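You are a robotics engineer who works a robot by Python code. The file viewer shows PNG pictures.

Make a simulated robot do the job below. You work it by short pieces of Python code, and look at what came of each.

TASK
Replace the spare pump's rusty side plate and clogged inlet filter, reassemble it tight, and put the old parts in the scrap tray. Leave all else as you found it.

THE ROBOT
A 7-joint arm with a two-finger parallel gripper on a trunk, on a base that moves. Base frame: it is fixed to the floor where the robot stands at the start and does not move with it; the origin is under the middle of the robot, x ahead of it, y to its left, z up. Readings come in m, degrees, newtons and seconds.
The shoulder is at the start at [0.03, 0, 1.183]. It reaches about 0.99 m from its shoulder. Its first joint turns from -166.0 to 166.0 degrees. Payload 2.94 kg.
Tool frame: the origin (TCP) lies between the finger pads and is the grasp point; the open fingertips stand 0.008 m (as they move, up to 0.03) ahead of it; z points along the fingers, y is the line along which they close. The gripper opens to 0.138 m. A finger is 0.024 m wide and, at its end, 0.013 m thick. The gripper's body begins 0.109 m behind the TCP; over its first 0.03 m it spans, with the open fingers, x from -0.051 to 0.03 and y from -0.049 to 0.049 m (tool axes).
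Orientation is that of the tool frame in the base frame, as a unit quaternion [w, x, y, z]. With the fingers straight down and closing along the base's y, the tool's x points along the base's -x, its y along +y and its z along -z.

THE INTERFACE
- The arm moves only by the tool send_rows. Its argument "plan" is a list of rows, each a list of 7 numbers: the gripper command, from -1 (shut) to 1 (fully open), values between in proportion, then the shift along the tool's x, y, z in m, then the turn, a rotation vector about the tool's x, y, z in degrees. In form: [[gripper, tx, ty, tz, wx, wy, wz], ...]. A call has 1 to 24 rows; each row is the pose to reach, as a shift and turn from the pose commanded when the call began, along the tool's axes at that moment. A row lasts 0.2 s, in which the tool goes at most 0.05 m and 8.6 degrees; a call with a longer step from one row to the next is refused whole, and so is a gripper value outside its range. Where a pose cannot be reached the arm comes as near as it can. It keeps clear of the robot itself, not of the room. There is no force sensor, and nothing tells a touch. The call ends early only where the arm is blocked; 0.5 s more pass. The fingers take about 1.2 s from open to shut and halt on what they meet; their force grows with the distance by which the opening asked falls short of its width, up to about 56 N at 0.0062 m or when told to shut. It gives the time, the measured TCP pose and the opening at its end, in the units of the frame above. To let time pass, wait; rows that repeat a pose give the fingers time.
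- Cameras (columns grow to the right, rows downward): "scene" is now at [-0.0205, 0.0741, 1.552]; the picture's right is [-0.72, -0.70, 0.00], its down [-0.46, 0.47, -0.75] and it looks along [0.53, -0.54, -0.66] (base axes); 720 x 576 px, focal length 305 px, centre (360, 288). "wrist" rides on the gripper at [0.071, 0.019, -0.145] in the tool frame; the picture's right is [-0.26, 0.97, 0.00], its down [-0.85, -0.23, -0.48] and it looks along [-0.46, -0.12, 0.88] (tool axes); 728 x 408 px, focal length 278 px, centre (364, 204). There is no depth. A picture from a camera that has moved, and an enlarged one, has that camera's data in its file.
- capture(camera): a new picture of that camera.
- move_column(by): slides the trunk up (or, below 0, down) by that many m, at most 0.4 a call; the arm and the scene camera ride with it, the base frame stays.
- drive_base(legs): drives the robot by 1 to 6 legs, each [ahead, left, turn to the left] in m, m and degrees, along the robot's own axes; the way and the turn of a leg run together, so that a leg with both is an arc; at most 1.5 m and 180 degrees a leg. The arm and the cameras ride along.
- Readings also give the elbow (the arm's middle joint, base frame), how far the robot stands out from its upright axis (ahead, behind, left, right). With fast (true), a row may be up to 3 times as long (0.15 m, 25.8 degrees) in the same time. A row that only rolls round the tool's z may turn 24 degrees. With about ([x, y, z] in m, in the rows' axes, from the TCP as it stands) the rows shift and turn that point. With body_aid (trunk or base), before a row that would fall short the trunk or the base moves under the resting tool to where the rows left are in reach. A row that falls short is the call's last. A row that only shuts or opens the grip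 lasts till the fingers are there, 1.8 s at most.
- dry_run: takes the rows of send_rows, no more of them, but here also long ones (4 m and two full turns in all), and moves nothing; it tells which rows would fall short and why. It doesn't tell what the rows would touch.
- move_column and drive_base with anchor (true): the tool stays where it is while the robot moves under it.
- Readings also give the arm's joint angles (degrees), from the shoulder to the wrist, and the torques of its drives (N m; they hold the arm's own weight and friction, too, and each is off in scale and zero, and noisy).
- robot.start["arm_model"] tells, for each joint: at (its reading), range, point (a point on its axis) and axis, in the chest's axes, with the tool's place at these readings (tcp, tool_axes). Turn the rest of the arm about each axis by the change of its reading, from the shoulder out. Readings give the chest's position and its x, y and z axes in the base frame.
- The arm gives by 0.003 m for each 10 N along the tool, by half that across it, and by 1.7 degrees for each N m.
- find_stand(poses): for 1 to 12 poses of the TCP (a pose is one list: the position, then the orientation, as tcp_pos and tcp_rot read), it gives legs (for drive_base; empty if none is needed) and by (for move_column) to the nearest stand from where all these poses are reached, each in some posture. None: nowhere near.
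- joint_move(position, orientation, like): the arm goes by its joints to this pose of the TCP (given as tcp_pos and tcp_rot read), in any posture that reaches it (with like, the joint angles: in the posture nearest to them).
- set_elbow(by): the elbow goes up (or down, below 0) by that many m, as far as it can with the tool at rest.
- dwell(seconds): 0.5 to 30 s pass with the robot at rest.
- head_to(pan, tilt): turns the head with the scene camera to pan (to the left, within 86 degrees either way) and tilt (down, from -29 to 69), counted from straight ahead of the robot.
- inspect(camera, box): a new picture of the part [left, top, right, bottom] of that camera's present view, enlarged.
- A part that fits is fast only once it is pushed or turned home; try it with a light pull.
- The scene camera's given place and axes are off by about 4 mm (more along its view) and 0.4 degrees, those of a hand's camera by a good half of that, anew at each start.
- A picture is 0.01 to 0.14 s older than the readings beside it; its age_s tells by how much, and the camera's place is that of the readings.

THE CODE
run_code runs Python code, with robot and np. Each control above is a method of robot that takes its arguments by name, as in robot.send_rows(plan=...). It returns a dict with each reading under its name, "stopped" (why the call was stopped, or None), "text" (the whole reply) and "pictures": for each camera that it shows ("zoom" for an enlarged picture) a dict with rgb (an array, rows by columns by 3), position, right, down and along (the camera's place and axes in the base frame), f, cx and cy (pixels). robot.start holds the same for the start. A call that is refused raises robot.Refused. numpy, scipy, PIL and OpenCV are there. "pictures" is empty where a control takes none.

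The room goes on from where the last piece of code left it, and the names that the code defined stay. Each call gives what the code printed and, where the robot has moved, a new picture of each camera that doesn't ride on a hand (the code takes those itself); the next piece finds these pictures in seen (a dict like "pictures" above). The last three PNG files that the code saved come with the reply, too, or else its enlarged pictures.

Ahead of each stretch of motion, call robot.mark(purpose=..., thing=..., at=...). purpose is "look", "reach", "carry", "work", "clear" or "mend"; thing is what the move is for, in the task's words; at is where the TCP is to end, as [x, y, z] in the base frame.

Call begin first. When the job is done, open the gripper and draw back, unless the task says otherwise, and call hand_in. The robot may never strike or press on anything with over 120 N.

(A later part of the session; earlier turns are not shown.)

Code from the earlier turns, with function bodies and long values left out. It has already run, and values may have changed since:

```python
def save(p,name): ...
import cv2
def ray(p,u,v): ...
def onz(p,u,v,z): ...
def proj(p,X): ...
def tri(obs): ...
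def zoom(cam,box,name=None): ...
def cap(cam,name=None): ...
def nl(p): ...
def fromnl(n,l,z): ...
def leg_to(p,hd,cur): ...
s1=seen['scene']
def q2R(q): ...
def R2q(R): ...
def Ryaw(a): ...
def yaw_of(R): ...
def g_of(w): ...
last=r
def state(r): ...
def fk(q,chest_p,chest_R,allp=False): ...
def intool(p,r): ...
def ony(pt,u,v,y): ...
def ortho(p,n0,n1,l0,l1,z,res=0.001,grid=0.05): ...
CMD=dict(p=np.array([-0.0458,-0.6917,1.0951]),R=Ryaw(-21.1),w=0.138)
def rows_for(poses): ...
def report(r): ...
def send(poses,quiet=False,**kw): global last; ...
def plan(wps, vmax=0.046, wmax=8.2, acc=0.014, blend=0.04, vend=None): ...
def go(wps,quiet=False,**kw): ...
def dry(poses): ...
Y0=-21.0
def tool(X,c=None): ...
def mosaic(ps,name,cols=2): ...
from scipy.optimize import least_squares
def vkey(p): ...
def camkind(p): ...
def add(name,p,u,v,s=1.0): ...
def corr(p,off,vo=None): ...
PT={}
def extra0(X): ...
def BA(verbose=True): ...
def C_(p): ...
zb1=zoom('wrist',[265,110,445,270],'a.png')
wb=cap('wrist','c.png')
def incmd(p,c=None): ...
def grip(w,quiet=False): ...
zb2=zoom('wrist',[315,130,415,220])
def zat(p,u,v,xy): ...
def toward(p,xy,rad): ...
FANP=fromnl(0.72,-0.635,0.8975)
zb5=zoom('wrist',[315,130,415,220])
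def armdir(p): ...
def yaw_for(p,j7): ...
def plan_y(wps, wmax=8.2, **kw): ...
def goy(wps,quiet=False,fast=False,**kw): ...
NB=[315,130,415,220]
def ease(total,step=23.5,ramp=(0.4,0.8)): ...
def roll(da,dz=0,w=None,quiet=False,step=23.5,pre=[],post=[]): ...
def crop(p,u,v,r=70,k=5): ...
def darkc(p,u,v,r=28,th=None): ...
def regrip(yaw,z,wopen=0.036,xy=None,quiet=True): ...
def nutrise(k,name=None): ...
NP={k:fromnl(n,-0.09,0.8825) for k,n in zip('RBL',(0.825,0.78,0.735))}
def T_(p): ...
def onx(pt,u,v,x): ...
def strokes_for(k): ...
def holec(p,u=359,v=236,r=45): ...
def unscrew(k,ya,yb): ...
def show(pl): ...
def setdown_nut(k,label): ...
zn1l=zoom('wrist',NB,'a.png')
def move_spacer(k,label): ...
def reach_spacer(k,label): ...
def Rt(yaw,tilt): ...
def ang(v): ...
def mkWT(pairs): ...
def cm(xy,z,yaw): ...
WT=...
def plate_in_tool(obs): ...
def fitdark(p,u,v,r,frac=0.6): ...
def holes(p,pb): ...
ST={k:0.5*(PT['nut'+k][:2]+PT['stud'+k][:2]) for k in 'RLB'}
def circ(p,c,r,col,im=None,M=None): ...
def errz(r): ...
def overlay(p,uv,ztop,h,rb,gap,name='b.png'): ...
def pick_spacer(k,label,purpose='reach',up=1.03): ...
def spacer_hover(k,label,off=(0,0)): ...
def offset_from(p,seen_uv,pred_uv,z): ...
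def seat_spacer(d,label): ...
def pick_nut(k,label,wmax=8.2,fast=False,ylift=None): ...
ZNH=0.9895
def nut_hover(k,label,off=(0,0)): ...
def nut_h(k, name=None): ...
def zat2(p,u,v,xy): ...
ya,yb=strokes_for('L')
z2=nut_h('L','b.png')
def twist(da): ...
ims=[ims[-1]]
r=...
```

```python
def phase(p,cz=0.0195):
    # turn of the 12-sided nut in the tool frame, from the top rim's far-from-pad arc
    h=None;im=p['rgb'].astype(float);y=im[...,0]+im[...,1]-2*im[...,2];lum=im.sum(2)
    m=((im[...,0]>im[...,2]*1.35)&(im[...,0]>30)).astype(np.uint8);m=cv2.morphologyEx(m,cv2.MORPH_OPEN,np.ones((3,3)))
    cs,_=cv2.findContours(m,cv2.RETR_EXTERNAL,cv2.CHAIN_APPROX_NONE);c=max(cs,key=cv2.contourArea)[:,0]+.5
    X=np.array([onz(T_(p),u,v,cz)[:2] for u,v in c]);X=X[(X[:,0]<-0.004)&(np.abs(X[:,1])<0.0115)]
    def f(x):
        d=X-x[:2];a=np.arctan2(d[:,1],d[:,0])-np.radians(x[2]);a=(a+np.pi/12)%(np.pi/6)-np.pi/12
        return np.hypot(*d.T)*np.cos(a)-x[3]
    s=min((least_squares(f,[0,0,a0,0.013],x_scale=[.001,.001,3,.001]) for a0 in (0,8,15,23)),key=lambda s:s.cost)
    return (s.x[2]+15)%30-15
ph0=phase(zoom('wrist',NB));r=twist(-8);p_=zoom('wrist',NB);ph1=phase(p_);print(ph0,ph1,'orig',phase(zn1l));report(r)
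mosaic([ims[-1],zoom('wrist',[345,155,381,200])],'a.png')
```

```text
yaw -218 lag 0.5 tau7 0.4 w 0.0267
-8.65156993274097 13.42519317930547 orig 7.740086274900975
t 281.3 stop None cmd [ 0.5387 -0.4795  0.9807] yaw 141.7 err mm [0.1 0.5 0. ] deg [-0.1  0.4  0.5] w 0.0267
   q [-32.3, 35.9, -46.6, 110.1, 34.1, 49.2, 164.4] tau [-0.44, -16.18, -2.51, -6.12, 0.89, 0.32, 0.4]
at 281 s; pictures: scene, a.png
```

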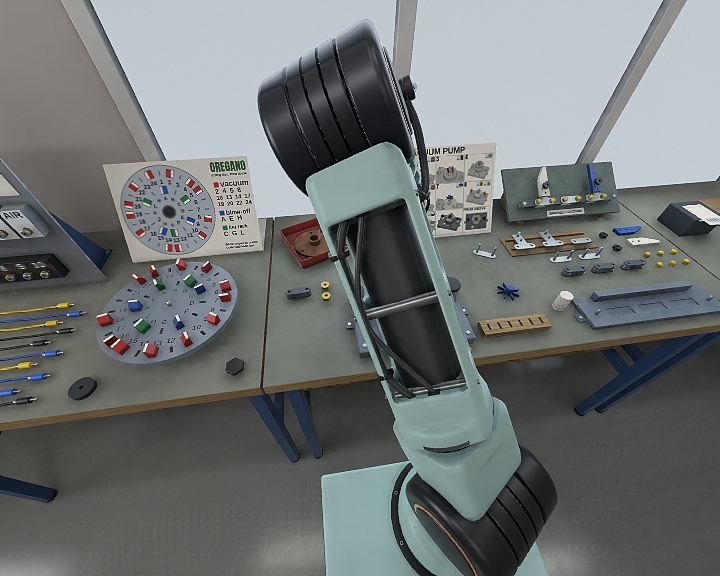

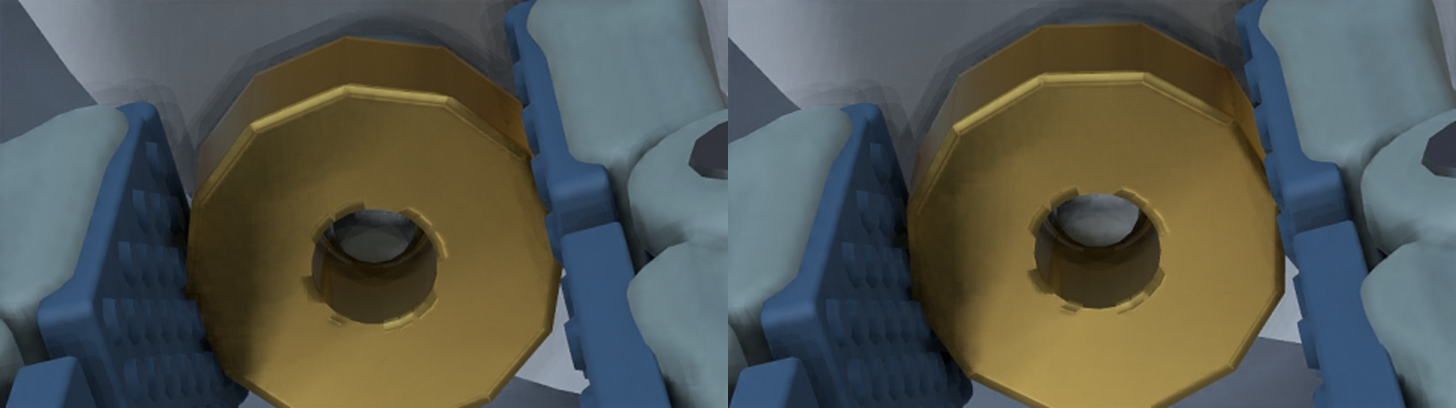

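```python
robot.mark(purpose='clear',thing='left thumb nut',at=np.r_[ST['L'],1.035].tolist())
r=grip(0.036,True)
a0,e=pick_nut('B','back thumb nut',wmax=16,fast=True);save(a0,'c.png')
assert np.abs(e[:2]).max()<0.0025
a,b,w=nut_hover('B','back thumb nut');h=holec(b,368,247,90);print(h);c=overlay(b,h[:2],0.0195,0.0148,0.0044,0.0015)
z=nut_h('L','a.png')
```

```text
t 286.0 stop None cmd [ 0.6978 -0.3599  0.885 ] yaw -21.0 err mm [-0.3  0.4 -1.9] deg [-0.2  0.   0. ] w 0.0397
   q [-14.0, 51.8, -0.6, 83.1, 0.5, 45.1, 13.1] tau [0.69, -21.74, 0.2, -6.11, -0.03, -0.03, 0.0]
(367.97028732299805, 252.07460403442383, (57.05255126953125, 64.38208770751953)) [-0.0021  0.0011  0.0198]
t 286.9 stop None cmd [ 0.6978 -0.3599  0.885 ] yaw -21.0 err mm [-0.4  0.3 -1.5] deg [-0.2  0.   0. ] w 0.0256
   q [-14.0, 51.7, -0.7, 83.2, 0.5, 45.0, 13.1] tau [1.17, -21.72, 0.59, -6.15, -0.01, -0.04, 0.01]
t 290.8 stop None cmd [ 0.602  -0.5579  0.9895] yaw 157.1 err mm [1.  1.4 0.2] deg [-0.  -0.   0.1] w 0.0256
   q [32.8, 43.1, 35.5, 89.1, -28.1, 57.0, -167.3] tau [0.31, -18.19, 4.65, -6.93, -0.11, -0.15, -0.01]
(335.08164978027344, 274.94290924072266, (37.74092102050781, 81.37321472167969))
centre in tool [-0.0008 -0.0026  0.0195]
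nut L height over tight mm 0.15 area 1726
at 291 s; pictures: scene, c.png, b.png, a.png
```

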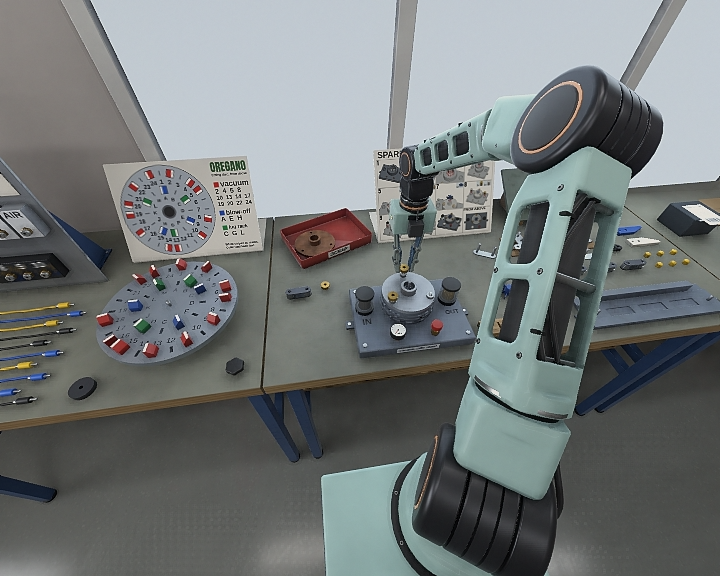

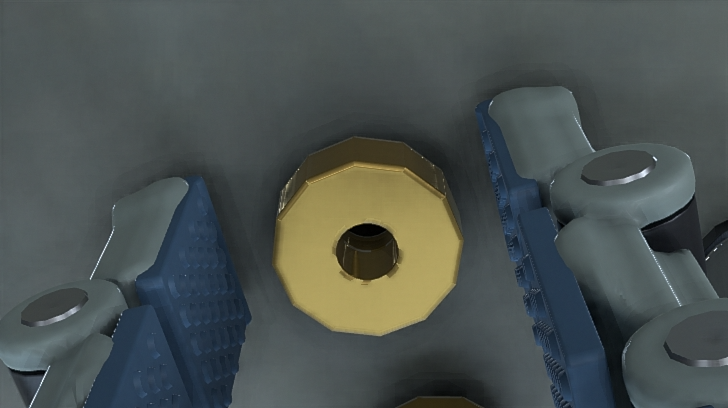

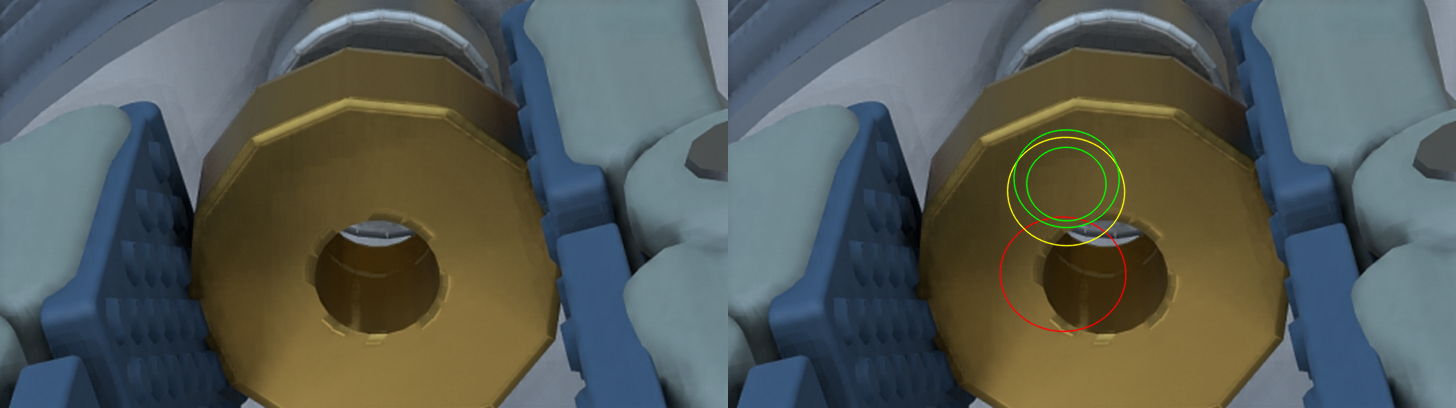

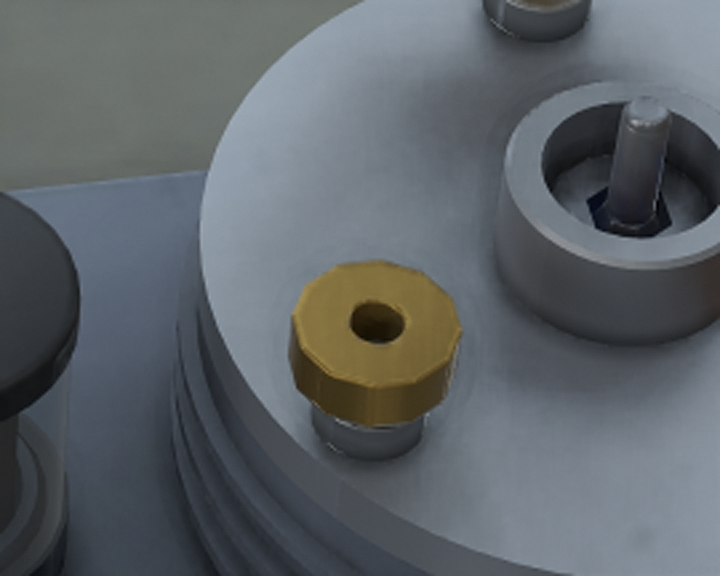

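```python
tb=T_(b);cn=onz(tb,378,277,0.0195);zsp=ZNH-0.0005-0.9457
s1_=onz(tb,385,10,zsp);s2_=onz(tb,380,234,zsp);cam=WT['position']
def back(X,r): v=(cam-X)[:2];v/=np.linalg.norm(v);return X[:2]-r*v
print(cn,back(s1_,0.0096),back(s2_,-0.0046))
print('scene',onz(C_(nut_h('B','a.png')),360,288,0.97))
zB2=zoom('scene',[385,250,425,282],'a.png')
```

```text
[-0.0018  0.0003  0.0195] [-0.0002  0.0013] [-0.0043 -0.0003]
nut B height over tight mm 1.53 area 2625
scene [ 0.6034 -0.5542  0.97  ]
at 291 s; pictures: a.png
```

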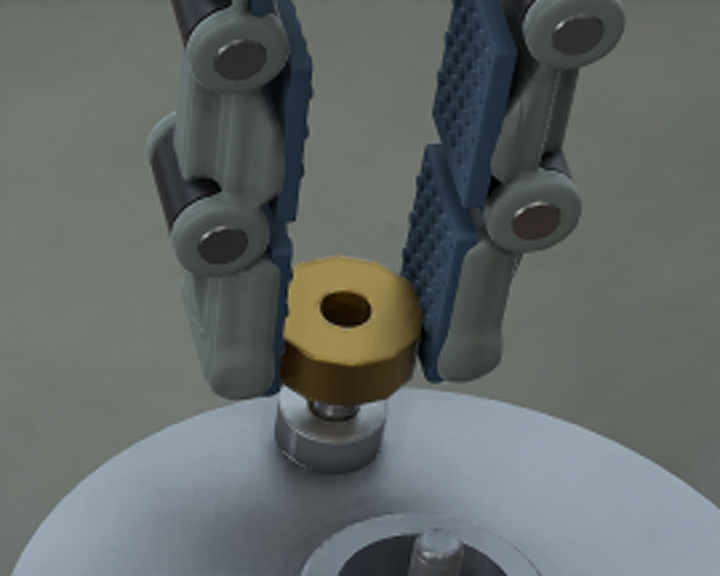

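```python
print('scene says',onz(C_(zB2),346,309,0.9695)[:2]-ST['B'])
d=CMD['R'].apply([0.0019,0.001,0]);print('shift',d)
def roll_about(da,dz,off,quiet=False):
    f=ease(da);y0=CMD['yaw'];off=np.r_[off[:2],0];c0=CMD['p']+CMD['R'].apply(off)
    poses=[(c0+[0,0,dz*x]-Ryaw(y0+da*x).apply(off),Ryaw(y0+da*x),CMD['w']) for x in f]
    try: r=send(poses,quiet)
    except robot.Refused: print('fast');r=send(poses,quiet,fast=True)
    CMD['yaw']=y0+da;return r
ya,yb=strokes_for('B');p0=CMD['p']+d
robot.mark(purpose='work',thing='back thumb nut',at=np.r_[ST['B'],0.9805].tolist())
r=send([(np.r_[p0[:2],z],CMD['R'],0) for z in (0.9893,0.9875,0.9855,0.984)])
z1=nut_h('B','b.png')
```

```text
scene says [-0.0007  0.0013]
shift [ 0.0014 -0.0017  0.    ]
t 291.8 stop None cmd [ 0.6034 -0.5595  0.984 ] yaw 157.1 err mm [0.7 1.8 1.1] deg [ 0.1 -0.   0.1] w 0.0256
   q [32.6, 43.9, 35.3, 88.5, -28.3, 56.9, -167.4] tau [2.45, -17.13, 2.81, -6.96, -0.58, -0.78, -0.04]
nut B height over tight mm 3.06 area 1722
at 292 s; pictures: scene, b.png
```

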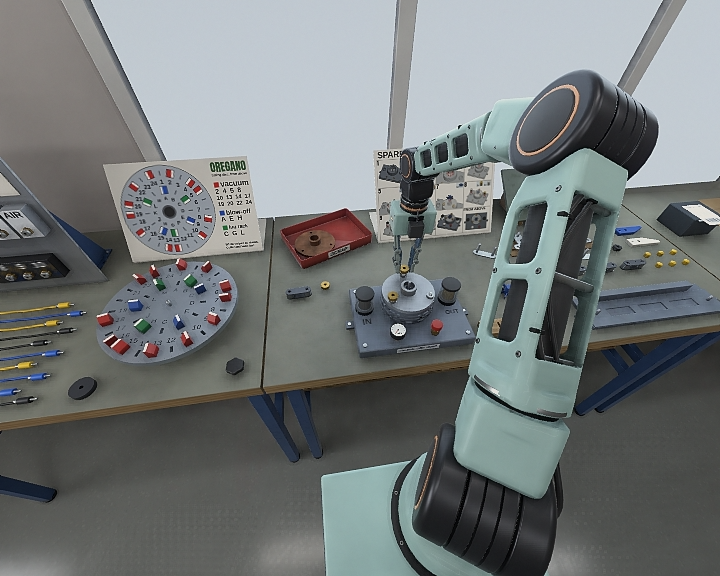

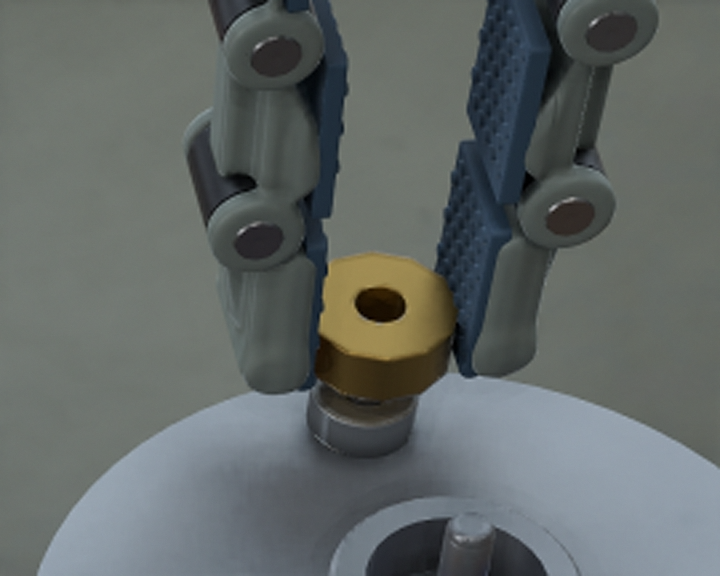

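```python
def nut_h_of(k,z):
    X=PT['nut'+k];q=C_(dict(s1));zz=dict(z);zz.update({kk:q[kk] for kk in('position','right','down','along')})
    u,v=proj(zz,X+[0,0,0.0025]).astype(int);r_=50
    g=z['rgb'][v-r_:v+r_,u-r_:u+r_].astype(float).sum(2);m=(g<0.6*np.percentile(g,70)).astype(np.uint8)
    n,lab,st,ce=cv2.connectedComponentsWithStats(m);i=1+np.argmin([np.hypot(*(ce[j]-r_))+(1000 if st[j,4]<500 else 0) for j in range(1,n)])
    c=ce[i]+[u-r_+.5,v-r_+.5];Y=zat2(zz,c[0],c[1],X);print('nut',k,'over tight mm %.2f'%((Y[2]-X[2])*1000),'side mm',np.round((Y-X)[:2]*1000,1),'area',st[i,4],c);return Y[2]-X[2]
def nut_h(k,name=None):
    uv=proj(C_(s1),PT['nut'+k]);z=zoom('scene',[uv[0]-20,uv[1]-18,uv[0]+20,uv[1]+14],name);nut_h_of(k,z);return z
nut_h_of('B',z1);nut_h_of('L',z2);z=nut_h('L')
```

```text
nut B over tight mm 5.23 side mm [-0.2 -0.2] area 1449 [380.5131 304.7139]
nut L over tight mm 1.20 side mm [-0.1 -0.1] area 1864 [376.5783 318.8578]
nut L over tight mm 0.32 side mm [-0.1 -0.1] area 1719 [376.5558 322.5407]
at 292 s; pictures: 379_zoom.png
```

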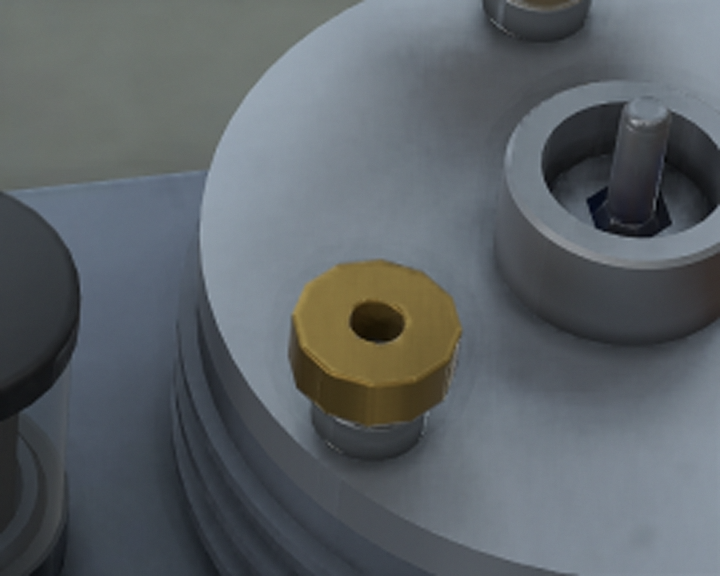

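```python
r=roll_about(ya-yb,-0.0013,cn)
r=regrip(yb,0.9845,xy=ST['B']);z=nut_h('B')
assert nut_h_of('B',z)<0.0044
r=roll(ya-yb,-0.0014)
r=regrip(yb,0.9832);z=nut_h('B')
r=roll(ya-yb,-0.0014)
r=regrip(yb,0.9819,quiet=False);z=nut_h('B','b.png');zn=zoom('wrist',NB,'a.png')
```

```text
t 295.9 stop None cmd [ 0.6033 -0.5599  0.9827] yaw 145.1 err mm [-2.   1.6  2. ] deg [-0.1 -0.1 -0.1] w 0.0256
   q [-22.8, 49.1, -48.9, 88.8, 40.6, 61.1, 157.3] tau [0.24, -17.03, -3.89, -6.24, 0.47, -0.75, 0.08]
nut B over tight mm 2.72 side mm [-0. -0.] area 1456 [377.4677 315.0549]
nut B over tight mm 2.72 side mm [-0. -0.] area 1456 [377.4677 315.0549]
t 305.0 stop None cmd [ 0.602  -0.5579  0.9831] yaw 145.1 err mm [ 0.3  1.  -0.4] deg [-0.1  0.  -0.3] w 0.0268
   q [-22.9, 49.0, -48.7, 89.2, 40.4, 60.7, 157.5] tau [0.02, -17.92, -4.02, -7.23, 0.79, -0.57, 0.04]
nut B over tight mm 2.69 side mm [-0.1 -0.1] area 1458 [378.4033 315.3354]
t 314.1 stop None cmd [ 0.602  -0.5579  0.9818] yaw 145.1 err mm [-1.3  1.3 -0.1] deg [ 0.1 -0.  -0.3] w 0.0268
   q [-22.9, 49.1, -48.8, 89.2, 40.7, 60.9, 157.3] tau [-0.09, -18.27, -4.08, -5.24, 0.35, -0.09, 0.09]
t 319.5 stop None cmd [ 0.602  -0.5579  0.9819] yaw 157.1 err mm [-0.9  1.3 -0.6] deg [-0.1  0.1  0.2] w 0.0255
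   q [32.4, 43.9, 35.2, 89.2, -28.9, 56.4, -166.8] tau [0.6, -19.28, 4.05, -6.11, -0.08, 0.1, 0.12]
nut B over tight mm 1.67 side mm [-0.2 -0.2] area 1461 [378.6807 319.7293]
at 320 s; pictures: scene, b.png, a.png
```

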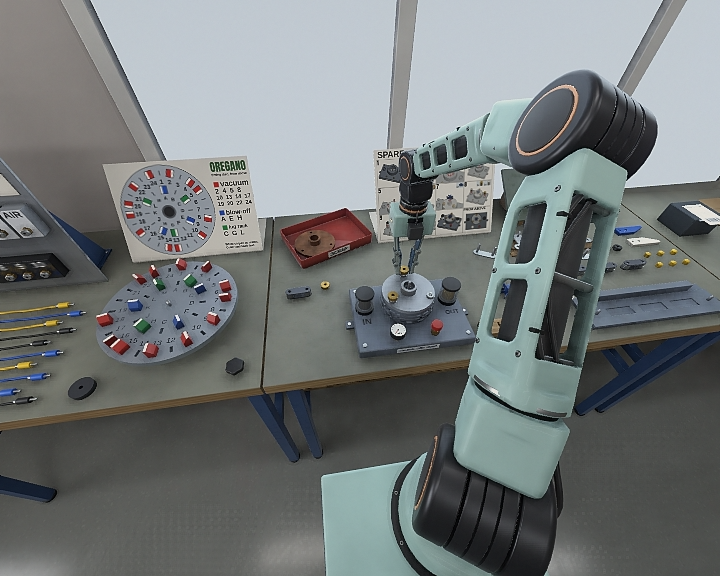

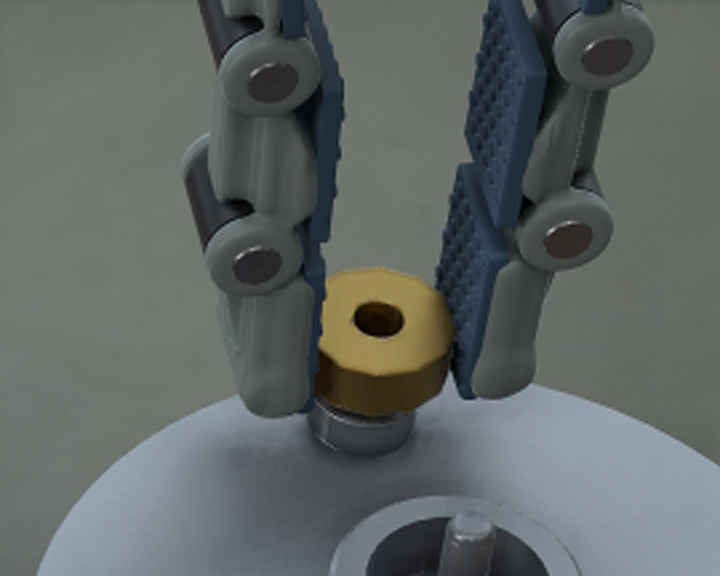

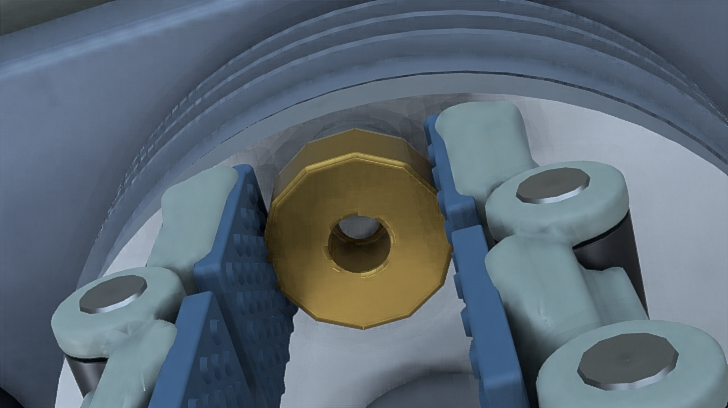

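```python
def tighten(first=345,steps=(12,12,10)):
    r=roll(-first,-0.0012);ph=phase(zoom('wrist',NB));print('phase',round(ph,1))
    for s_ in steps:
        r=twist(-s_);p2=phase(zoom('wrist',NB));slip=(ph-p2+8)%30-8;print('   phase %.1f slip %.1f of %d'%(p2,slip,s_));ph=p2
        if slip>0.85*s_ and abs(r['joint torques'][6])>0.25: return True
    return False
ok=tighten();print(ok);zn=zoom('wrist',NB,'a.png');report(last)
```

```text
t 323.3 stop None cmd [ 0.602  -0.5579  0.9807] yaw 172.1 err mm [-0.2  0.8 -0.5] deg [-0.  -0.2  0.6] w 0.0255
   q [-19.9, 46.7, -43.4, 89.6, 36.2, 58.3, 132.3] tau [-0.94, -20.27, -3.9, -7.05, 0.95, 0.45, 0.48]
phase -4.0
yaw -200 lag 1.0 tau7 0.65 w 0.0261
   phase -6.2 slip 2.2 of 12
yaw -212 lag 0.6 tau7 0.48 w 0.0269
   phase 14.3 slip 9.5 of 12
yaw -222 lag 0.2 tau7 0.3 w 0.0269
   phase 3.6 slip 10.7 of 10
True
t 325.5 stop None cmd [ 0.602  -0.5579  0.9807] yaw 138.1 err mm [-0.5  0.8 -0.4] deg [-0.3 -0.1  0.2] w 0.0269
   q [-23.8, 49.7, -50.2, 89.6, 42.0, 60.7, 163.2] tau [-0.25, -18.43, -4.36, -5.85, 0.46, 0.15, 0.3]
at 325 s; pictures: scene, a.png
```

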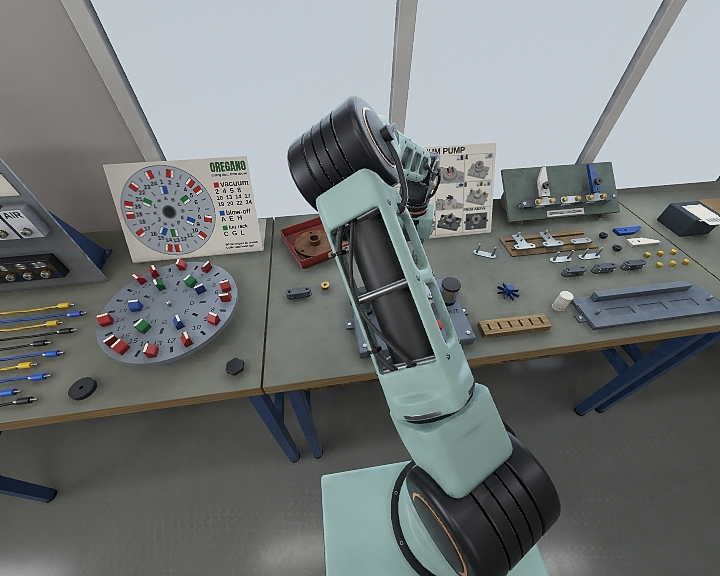

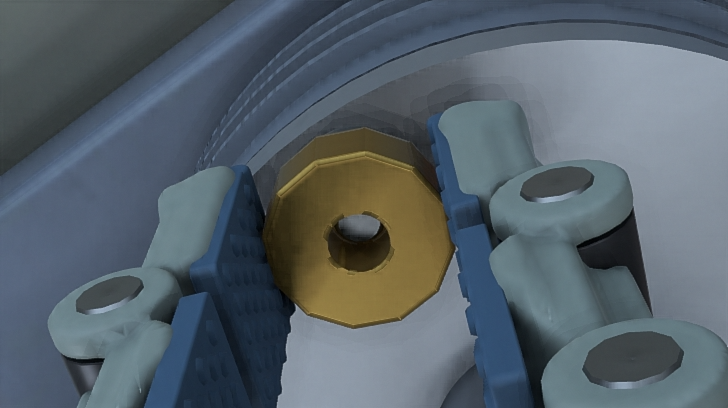

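```python
robot.mark(purpose='clear',thing='back thumb nut',at=np.r_[ST['B'],1.035].tolist())
r=grip(0.036,True)
NP['R'][:2]=0.5*(NP['R'][:2]+PT['nutRb'][:2])
a0,e=pick_nut('R','right thumb nut',wmax=16,fast=True);save(a0,'c.png')
assert np.abs(e[:2]).max()<0.004
if abs(e[0])>0.001:
    r=send([(CMD['p']+CMD['R'].apply([e[0],e[1],0]),CMD['R'],0.034)],quiet=True)
a,b,w=nut_hover('R','right thumb nut');save(b,'b.png');zR2=zoom('scene',[411,272,451,304],'a.png')
```

```text
t 330.3 stop None cmd [ 0.7402 -0.376   0.885 ] yaw -21.0 err mm [0.4 0.6 0.6] deg [-0.1  0.   0. ] w 0.0394
   q [-16.3, 58.4, -6.6, 69.5, 7.0, 52.5, 8.4] tau [1.53, -23.06, -0.27, -6.41, -0.04, -0.07, 0.1]
(354.9803771972656, 241.02018356323242, (57.26962661743164, 64.33088684082031)) [-0.     -0.0003  0.0198]
t 331.0 stop None cmd [ 0.7402 -0.376   0.885 ] yaw -21.0 err mm [0.1 0.5 0.5] deg [-0.1  0.   0. ] w 0.0268
   q [-16.4, 58.4, -6.6, 69.5, 7.0, 52.5, 8.4] tau [0.66, -23.01, -0.08, -7.16, 0.07, -0.01, -0.01]
t 335.1 stop None cmd [ 0.5024 -0.5734  0.9895] yaw 149.4 err mm [ 0.4  1.  -1.9] deg [ 0.1 -0.  -0.2] w 0.0268
   q [43.0, 32.8, 33.8, 106.2, -23.7, 48.2, -167.7] tau [0.34, -15.23, 3.23, -6.37, 0.12, 0.08, -0.05]
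at 335 s; pictures: scene, c.png, b.png, a.png
```

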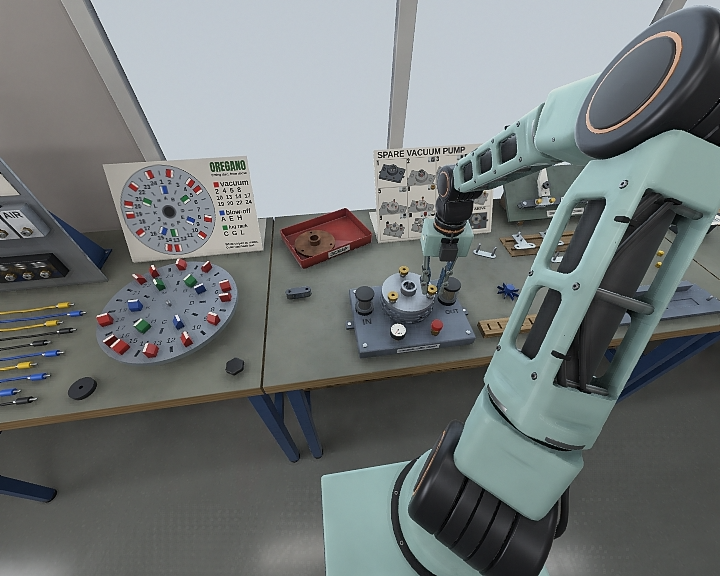

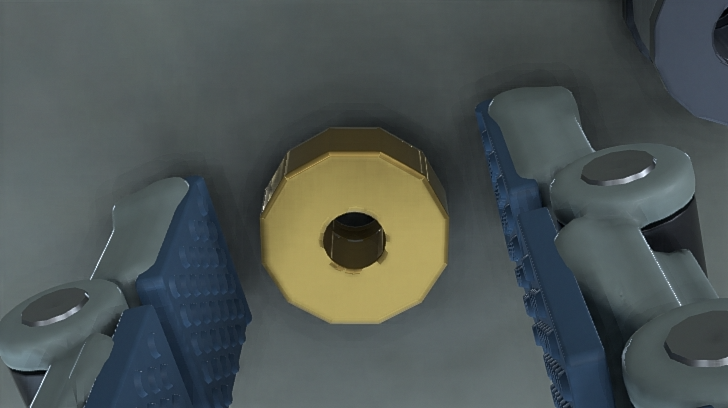

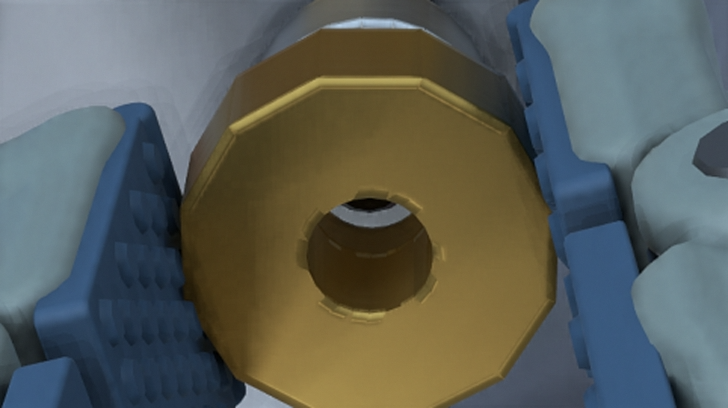

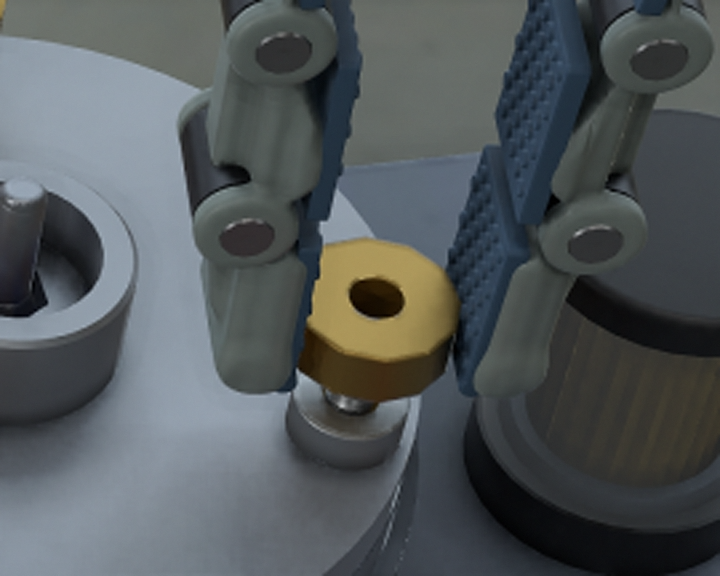

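```python
ya,yb=strokes_for('R');p0=CMD['p'].copy()
robot.mark(purpose='work',thing='right thumb nut',at=np.r_[ST['R'],0.9805].tolist())
r=send([(np.r_[p0[:2],z],CMD['R'],0) for z in (0.9885,0.986,0.984)])
z=nut_h('R');assert nut_h_of('R',z)<0.0065
r=roll(ya-yb,-0.0013)
r=regrip(yb,0.9845,xy=ST['R']);z=nut_h('R')
assert nut_h_of('R',z)<0.0048
r=roll(ya-yb,-0.0014)
r=regrip(yb,0.9832);z=nut_h('R')
r=roll(ya-yb,-0.0014)
r=regrip(yb,0.9819,quiet=False);z=nut_h('R','b.png');zn=zoom('wrist',NB,'a.png')
```

```text
t 335.8 stop None cmd [ 0.5024 -0.5734  0.984 ] yaw 149.4 err mm [1.4 1.1 1. ] deg [ 0.1 -0.  -0.3] w 0.0268
   q [45.5, 34.1, 37.2, 106.4, -26.7, 48.5, -165.1] tau [0.17, -14.07, 2.85, -4.45, 0.12, 0.42, 0.06]
nut R over tight mm 5.29 side mm [-0. -0.] area 1805 [370.4335 313.6169]
nut R over tight mm 5.29 side mm [-0. -0.] area 1805 [370.4335 313.6169]
t 339.8 stop None cmd [ 0.5024 -0.5734  0.9827] yaw 137.4 err mm [-0.3  0.4  1.4] deg [-0.1 -0.1 -0.2] w 0.0268
   q [-20.9, 38.8, -49.2, 106.6, 37.0, 51.9, 155.6] tau [-0.93, -14.51, -1.87, -5.54, 0.49, 0.41, 0.09]
nut R over tight mm 4.00 side mm [0.1 0.1] area 1807 [368.1187 318.769 ]
nut R over tight mm 4.00 side mm [0.1 0.1] area 1807 [368.1187 318.769 ]
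t 348.9 stop None cmd [ 0.5024 -0.5734  0.9831] yaw 137.4 err mm [-1.1 -0.7  0.2] deg [ 0.  -0.3  0.1] w 0.0268
   q [-20.2, 38.6, -48.4, 106.6, 36.7, 51.6, 155.5] tau [-0.09, -14.28, -2.89, -5.45, 0.28, -0.05, 0.08]
nut R over tight mm 2.71 side mm [0.1 0.1] area 1809 [366.3601 324.0368]
t 358.1 stop None cmd [ 0.5024 -0.5734  0.9818] yaw 137.4 err mm [0.6 1.4 0.1] deg [ 0.   0.  -0.3] w 0.0255
   q [-20.3, 38.9, -48.4, 106.4, 36.7, 51.8, 155.9] tau [-0.04, -16.15, -3.47, -7.47, 0.71, -0.45, 0.11]
t 363.2 stop None cmd [ 0.5024 -0.5734  0.9819] yaw 149.4 err mm [ 0.4  1.5 -0.1] deg [-0.2  0.2 -0.2] w 0.0267
   q [46.1, 34.8, 38.3, 106.6, -28.4, 48.4, -163.7] tau [-0.55, -16.22, 4.48, -6.7, 0.15, -0.34, 0.07]
nut R over tight mm 1.47 side mm [0. 0.] area 1797 [365.924  329.4321]
at 363 s; pictures: scene, b.png, a.png
```

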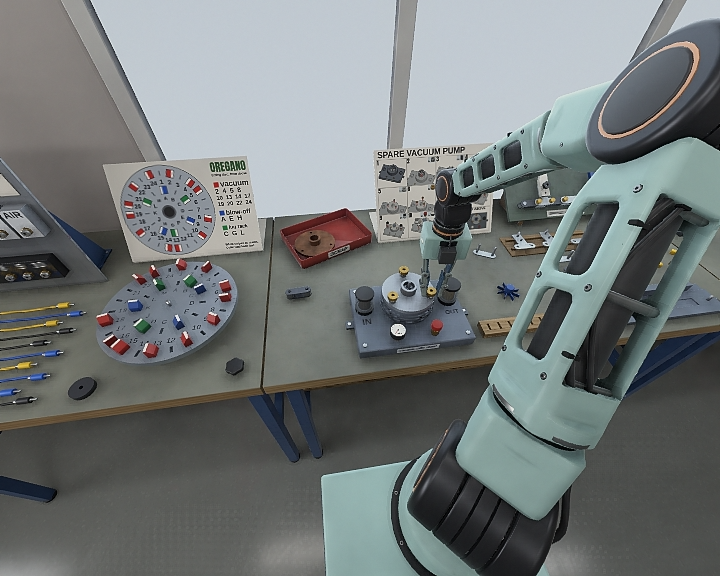

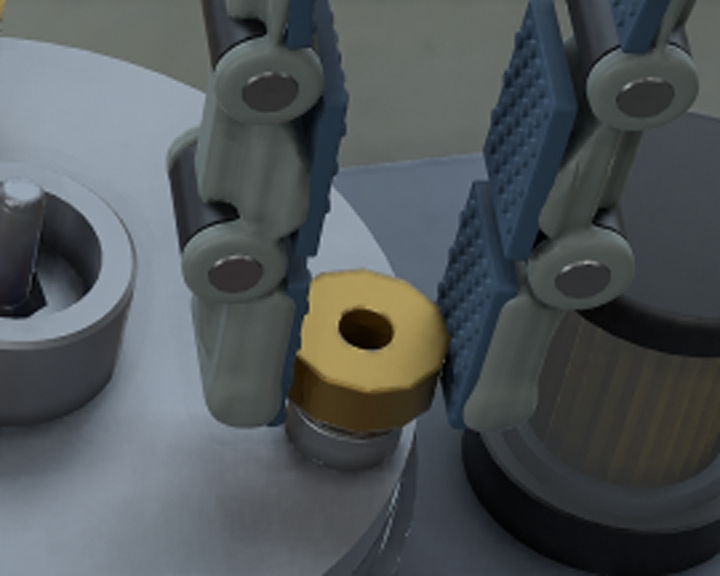

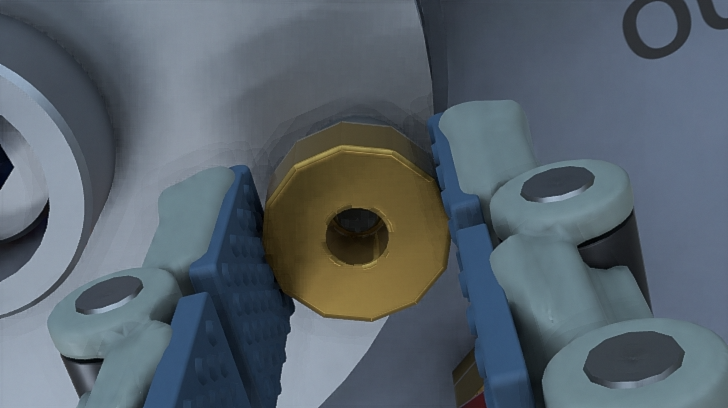

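```python
ok=tighten(first=355,steps=(12,12));print(ok);zn=zoom('wrist',NB,'a.png');report(last);wv=cap('wrist','b.png')
```

```text
t 367.1 stop None cmd [ 0.5024 -0.5734  0.9807] yaw 154.4 err mm [-0.6  0.8  0.4] deg [-0.2 -0.1  0.7] w 0.0257
   q [-18.4, 37.6, -45.6, 106.8, 34.6, 50.2, 139.6] tau [1.0, -15.65, -2.75, -4.36, 0.44, 0.68, 0.46]
phase 8.6
yaw -218 lag 1.3 tau7 0.65 w 0.0259
   phase 6.6 slip 2.1 of 12
yaw -230 lag 1.0 tau7 0.56 w 0.0268
   phase -0.8 slip 7.4 of 12
False
t 368.5 stop None cmd [ 0.5024 -0.5734  0.9807] yaw 130.4 err mm [-0.6  0.7  0.4] deg [-0.3 -0.   1. ] w 0.0268
   q [-21.9, 40.1, -50.7, 106.8, 39.1, 52.1, 159.8] tau [0.82, -14.96, -4.6, -5.55, 0.68, 0.17, 0.56]
at 368 s; pictures: scene, a.png, b.png
```

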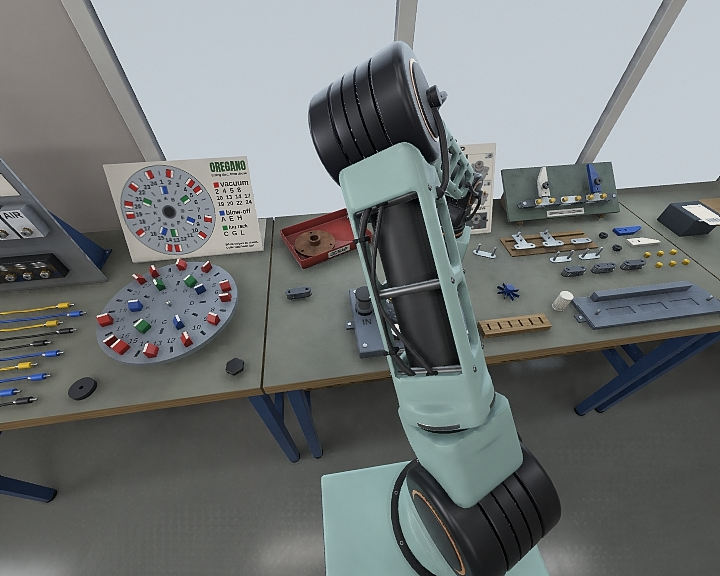

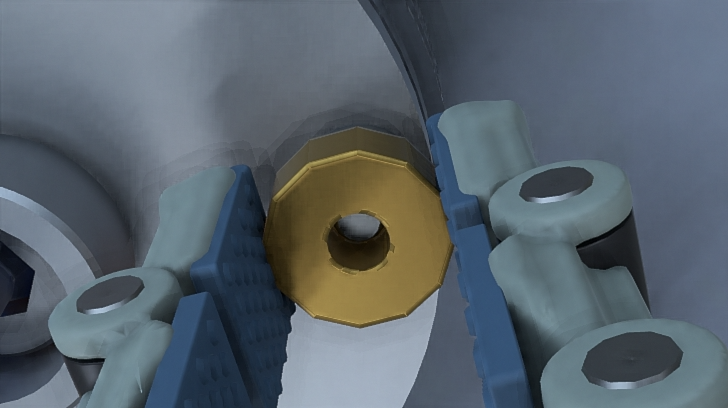

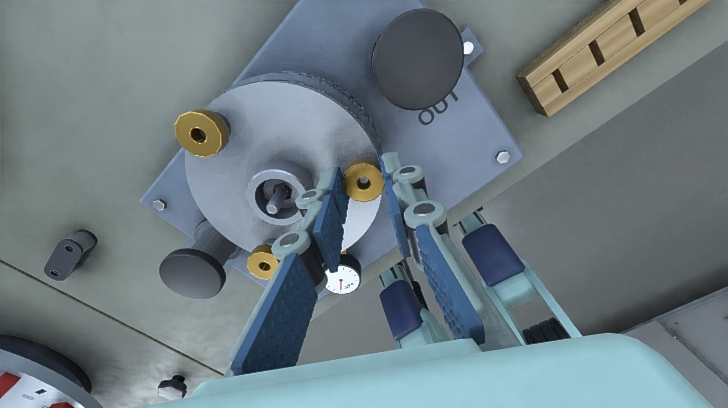

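```python
ph=phase(zn);r=twist(-7);p2=phase(zoom('wrist',NB));slip=(ph-p2+8)%30-8;print('slip',slip)
assert slip>5
robot.mark(purpose='clear',thing='right thumb nut',at=np.r_[ST['R'],1.035].tolist())
r=grip(0.036,True)
G=FANP.copy();G[2]=0.8955;y0=CMD['yaw'];dy=Y0-y0
robot.mark(purpose='reach',thing='fan',at=G.tolist())
r=goy([(np.r_[CMD['p'][:2],1.035],y0+0.06*dy,0.036),(G+[0,0,0.14],Y0-0.18*dy,0.04),(G,Y0,0.04)],blend=[0.03,0.06],vend=0.006,wmax=16,fast=True)
a=zoom('wrist',NB);mosaic([zb2,zb5,a],'a.png');zs26=zoom('scene',[370,258,450,322],'c.png')
```

```text
yaw -237 lag 0.4 tau7 0.4 w 0.0268
slip 7.55825534740066
t 374.1 stop None cmd [ 0.449  -0.8485  0.8955] yaw -21.0 err mm [ 1.5 -0.2 -1.1] deg [ 0.1 -0.2  0. ] w 0.0395
   q [36.8, 62.2, -4.7, 59.4, 5.0, 58.5, -41.7] tau [0.73, -22.97, 0.16, -7.15, 0.0, 0.13, 0.07]
at 374 s; pictures: scene, a.png, c.png
```

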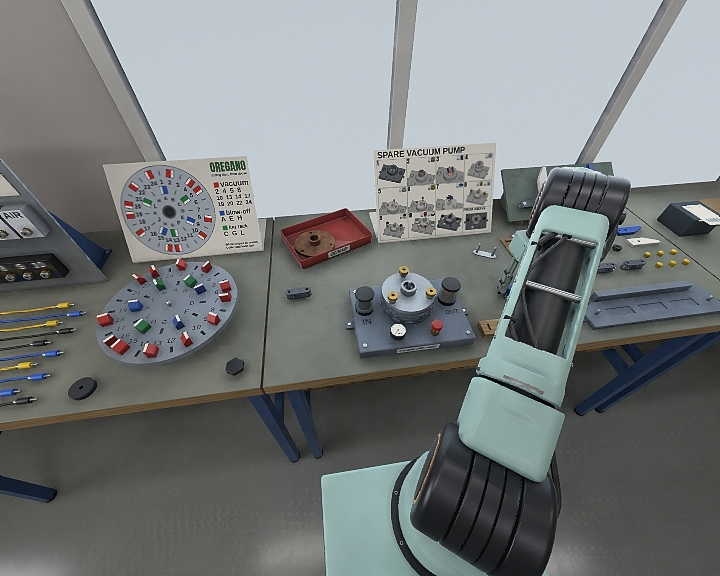

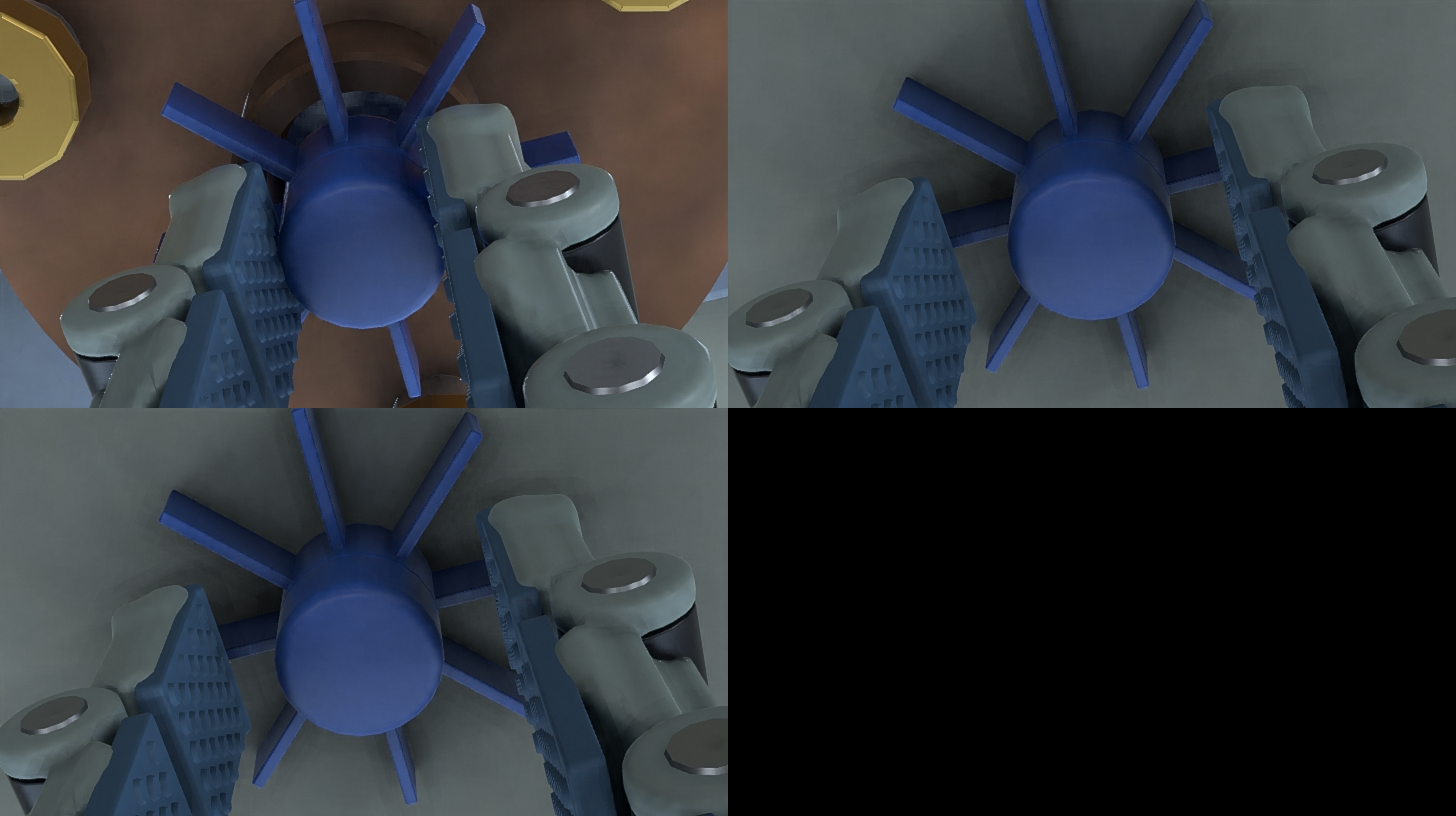

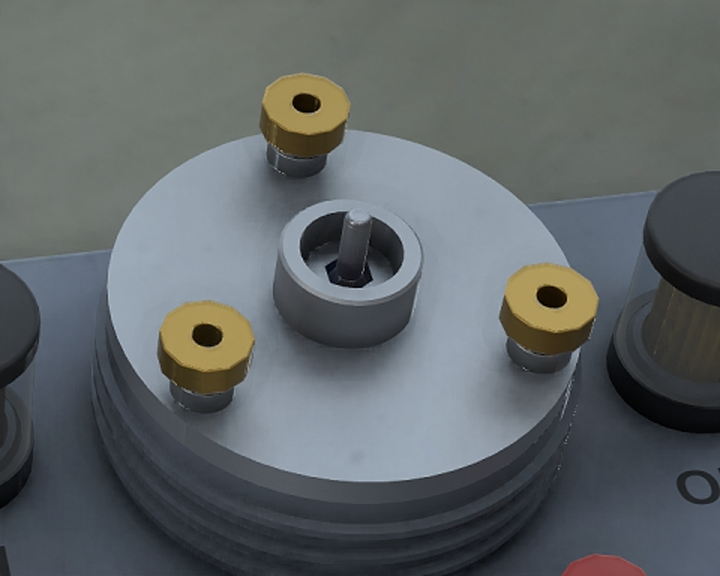

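```python
H=np.array([0.5466,-0.5370,1.019])
robot.mark(purpose='carry',thing='fan',at=[0.5466,-0.537,1.0045])
r=grip(0);assert 0.022<r['grip_width']<0.026
p0=CMD['p'].copy()
r=goy([(p0+[0,0,0.15],Y0,0),(H+[0,0,0.035],Y0,0),(H,Y0,0)],blend=[0.07,0.025],vend=0.005)
a=zoom('wrist',NB);mosaic([zb2,a],'a.png',1);zf3=zoom('wrist',[265,80,465,240],'b.png');zs27=zoom('scene',[385,255,435,295],'c.png')
```

```text
t 375.0 stop None cmd [ 0.449  -0.8485  0.8955] yaw -21.0 err mm [ 0.5  0.6 -0.3] deg [ 0.1 -0.1  0. ] w 0.0239
   q [36.8, 62.3, -4.7, 59.5, 5.0, 58.5, -41.7] tau [0.9, -23.97, 0.48, -7.39, 0.03, 0.03, 0.03]
t 378.7 stop None cmd [ 0.5466 -0.537   1.019 ] yaw -21.0 err mm [ 1.   1.9 -0.6] deg [ 0.1 -0.1  0. ] w 0.0239
   q [8.3, 27.7, -2.0, 101.6, 1.3, 50.7, -11.1] tau [0.64, -17.27, 0.89, -6.72, 0.01, -0.05, 0.0]
at 379 s; pictures: scene, a.png, b.png, c.png
```

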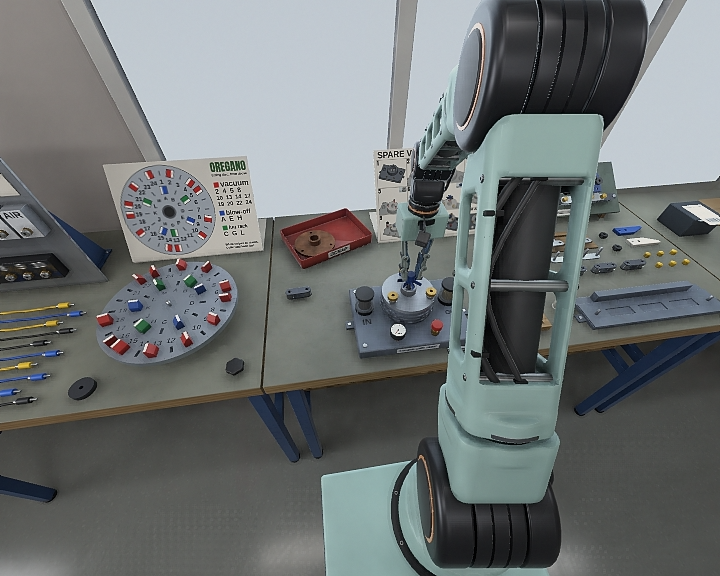

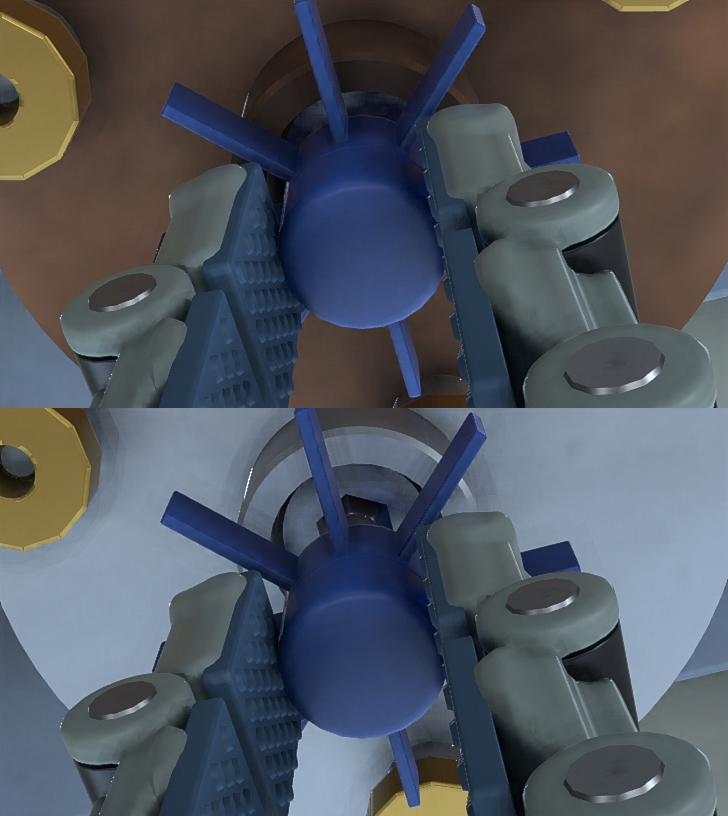

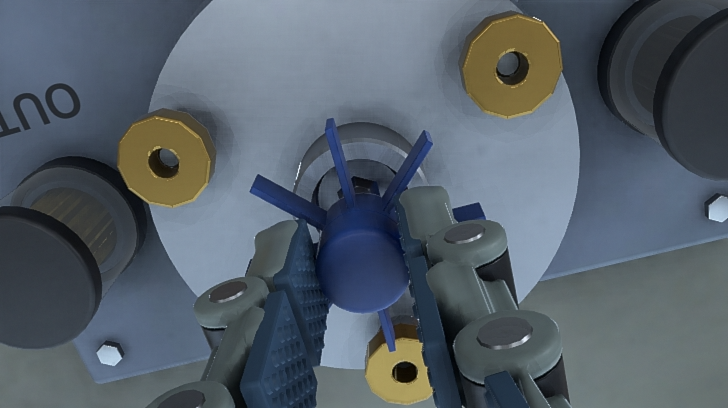

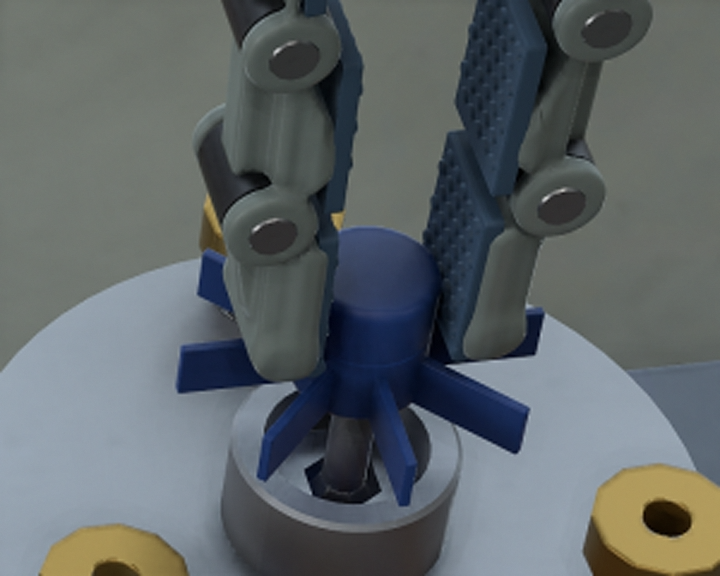

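```python
x0,e0=plate_in_tool(dict(R=(zb1,182,104),B=(zb1,439,323),L=(wb,430.3,111.3)));print('then',x0,e0)
x1,e1_=plate_in_tool(dict(R=(zf3,164,162),B=(zf3,405,371.5),L=(zf3,512.5,67)));print('now',x1,e1_)
def tips(p,pts): return np.mean([onz(T_(p),u,v,0.0325) for u,v in pts],0)
print('fan then',onz(T_(zb1),392,190,0.02),tips(zb1,[(283,114),(420,272)]),'held',onz(T_(zf3),362.5,270,0.02),tips(zf3,[(253,191),(392,350)]))
```

```text
then [-0.0016  0.0013  0.0423  0.0676] [-0.   0.1 -0.1 -0.1  0.3 -0.1]
now [-0.0007 -0.0004  0.0578  0.0951] [-0.2  0.1 -0.  -0.3  0.2  0.1]
fan then [-0.0015  0.0013  0.02  ] [-0.0067 -0.0102  0.0325] held [-0.0022  0.0001  0.02  ] [-0.0068 -0.0112  0.0325]
at 379 s; pictures: none, as the robot has not moved
```

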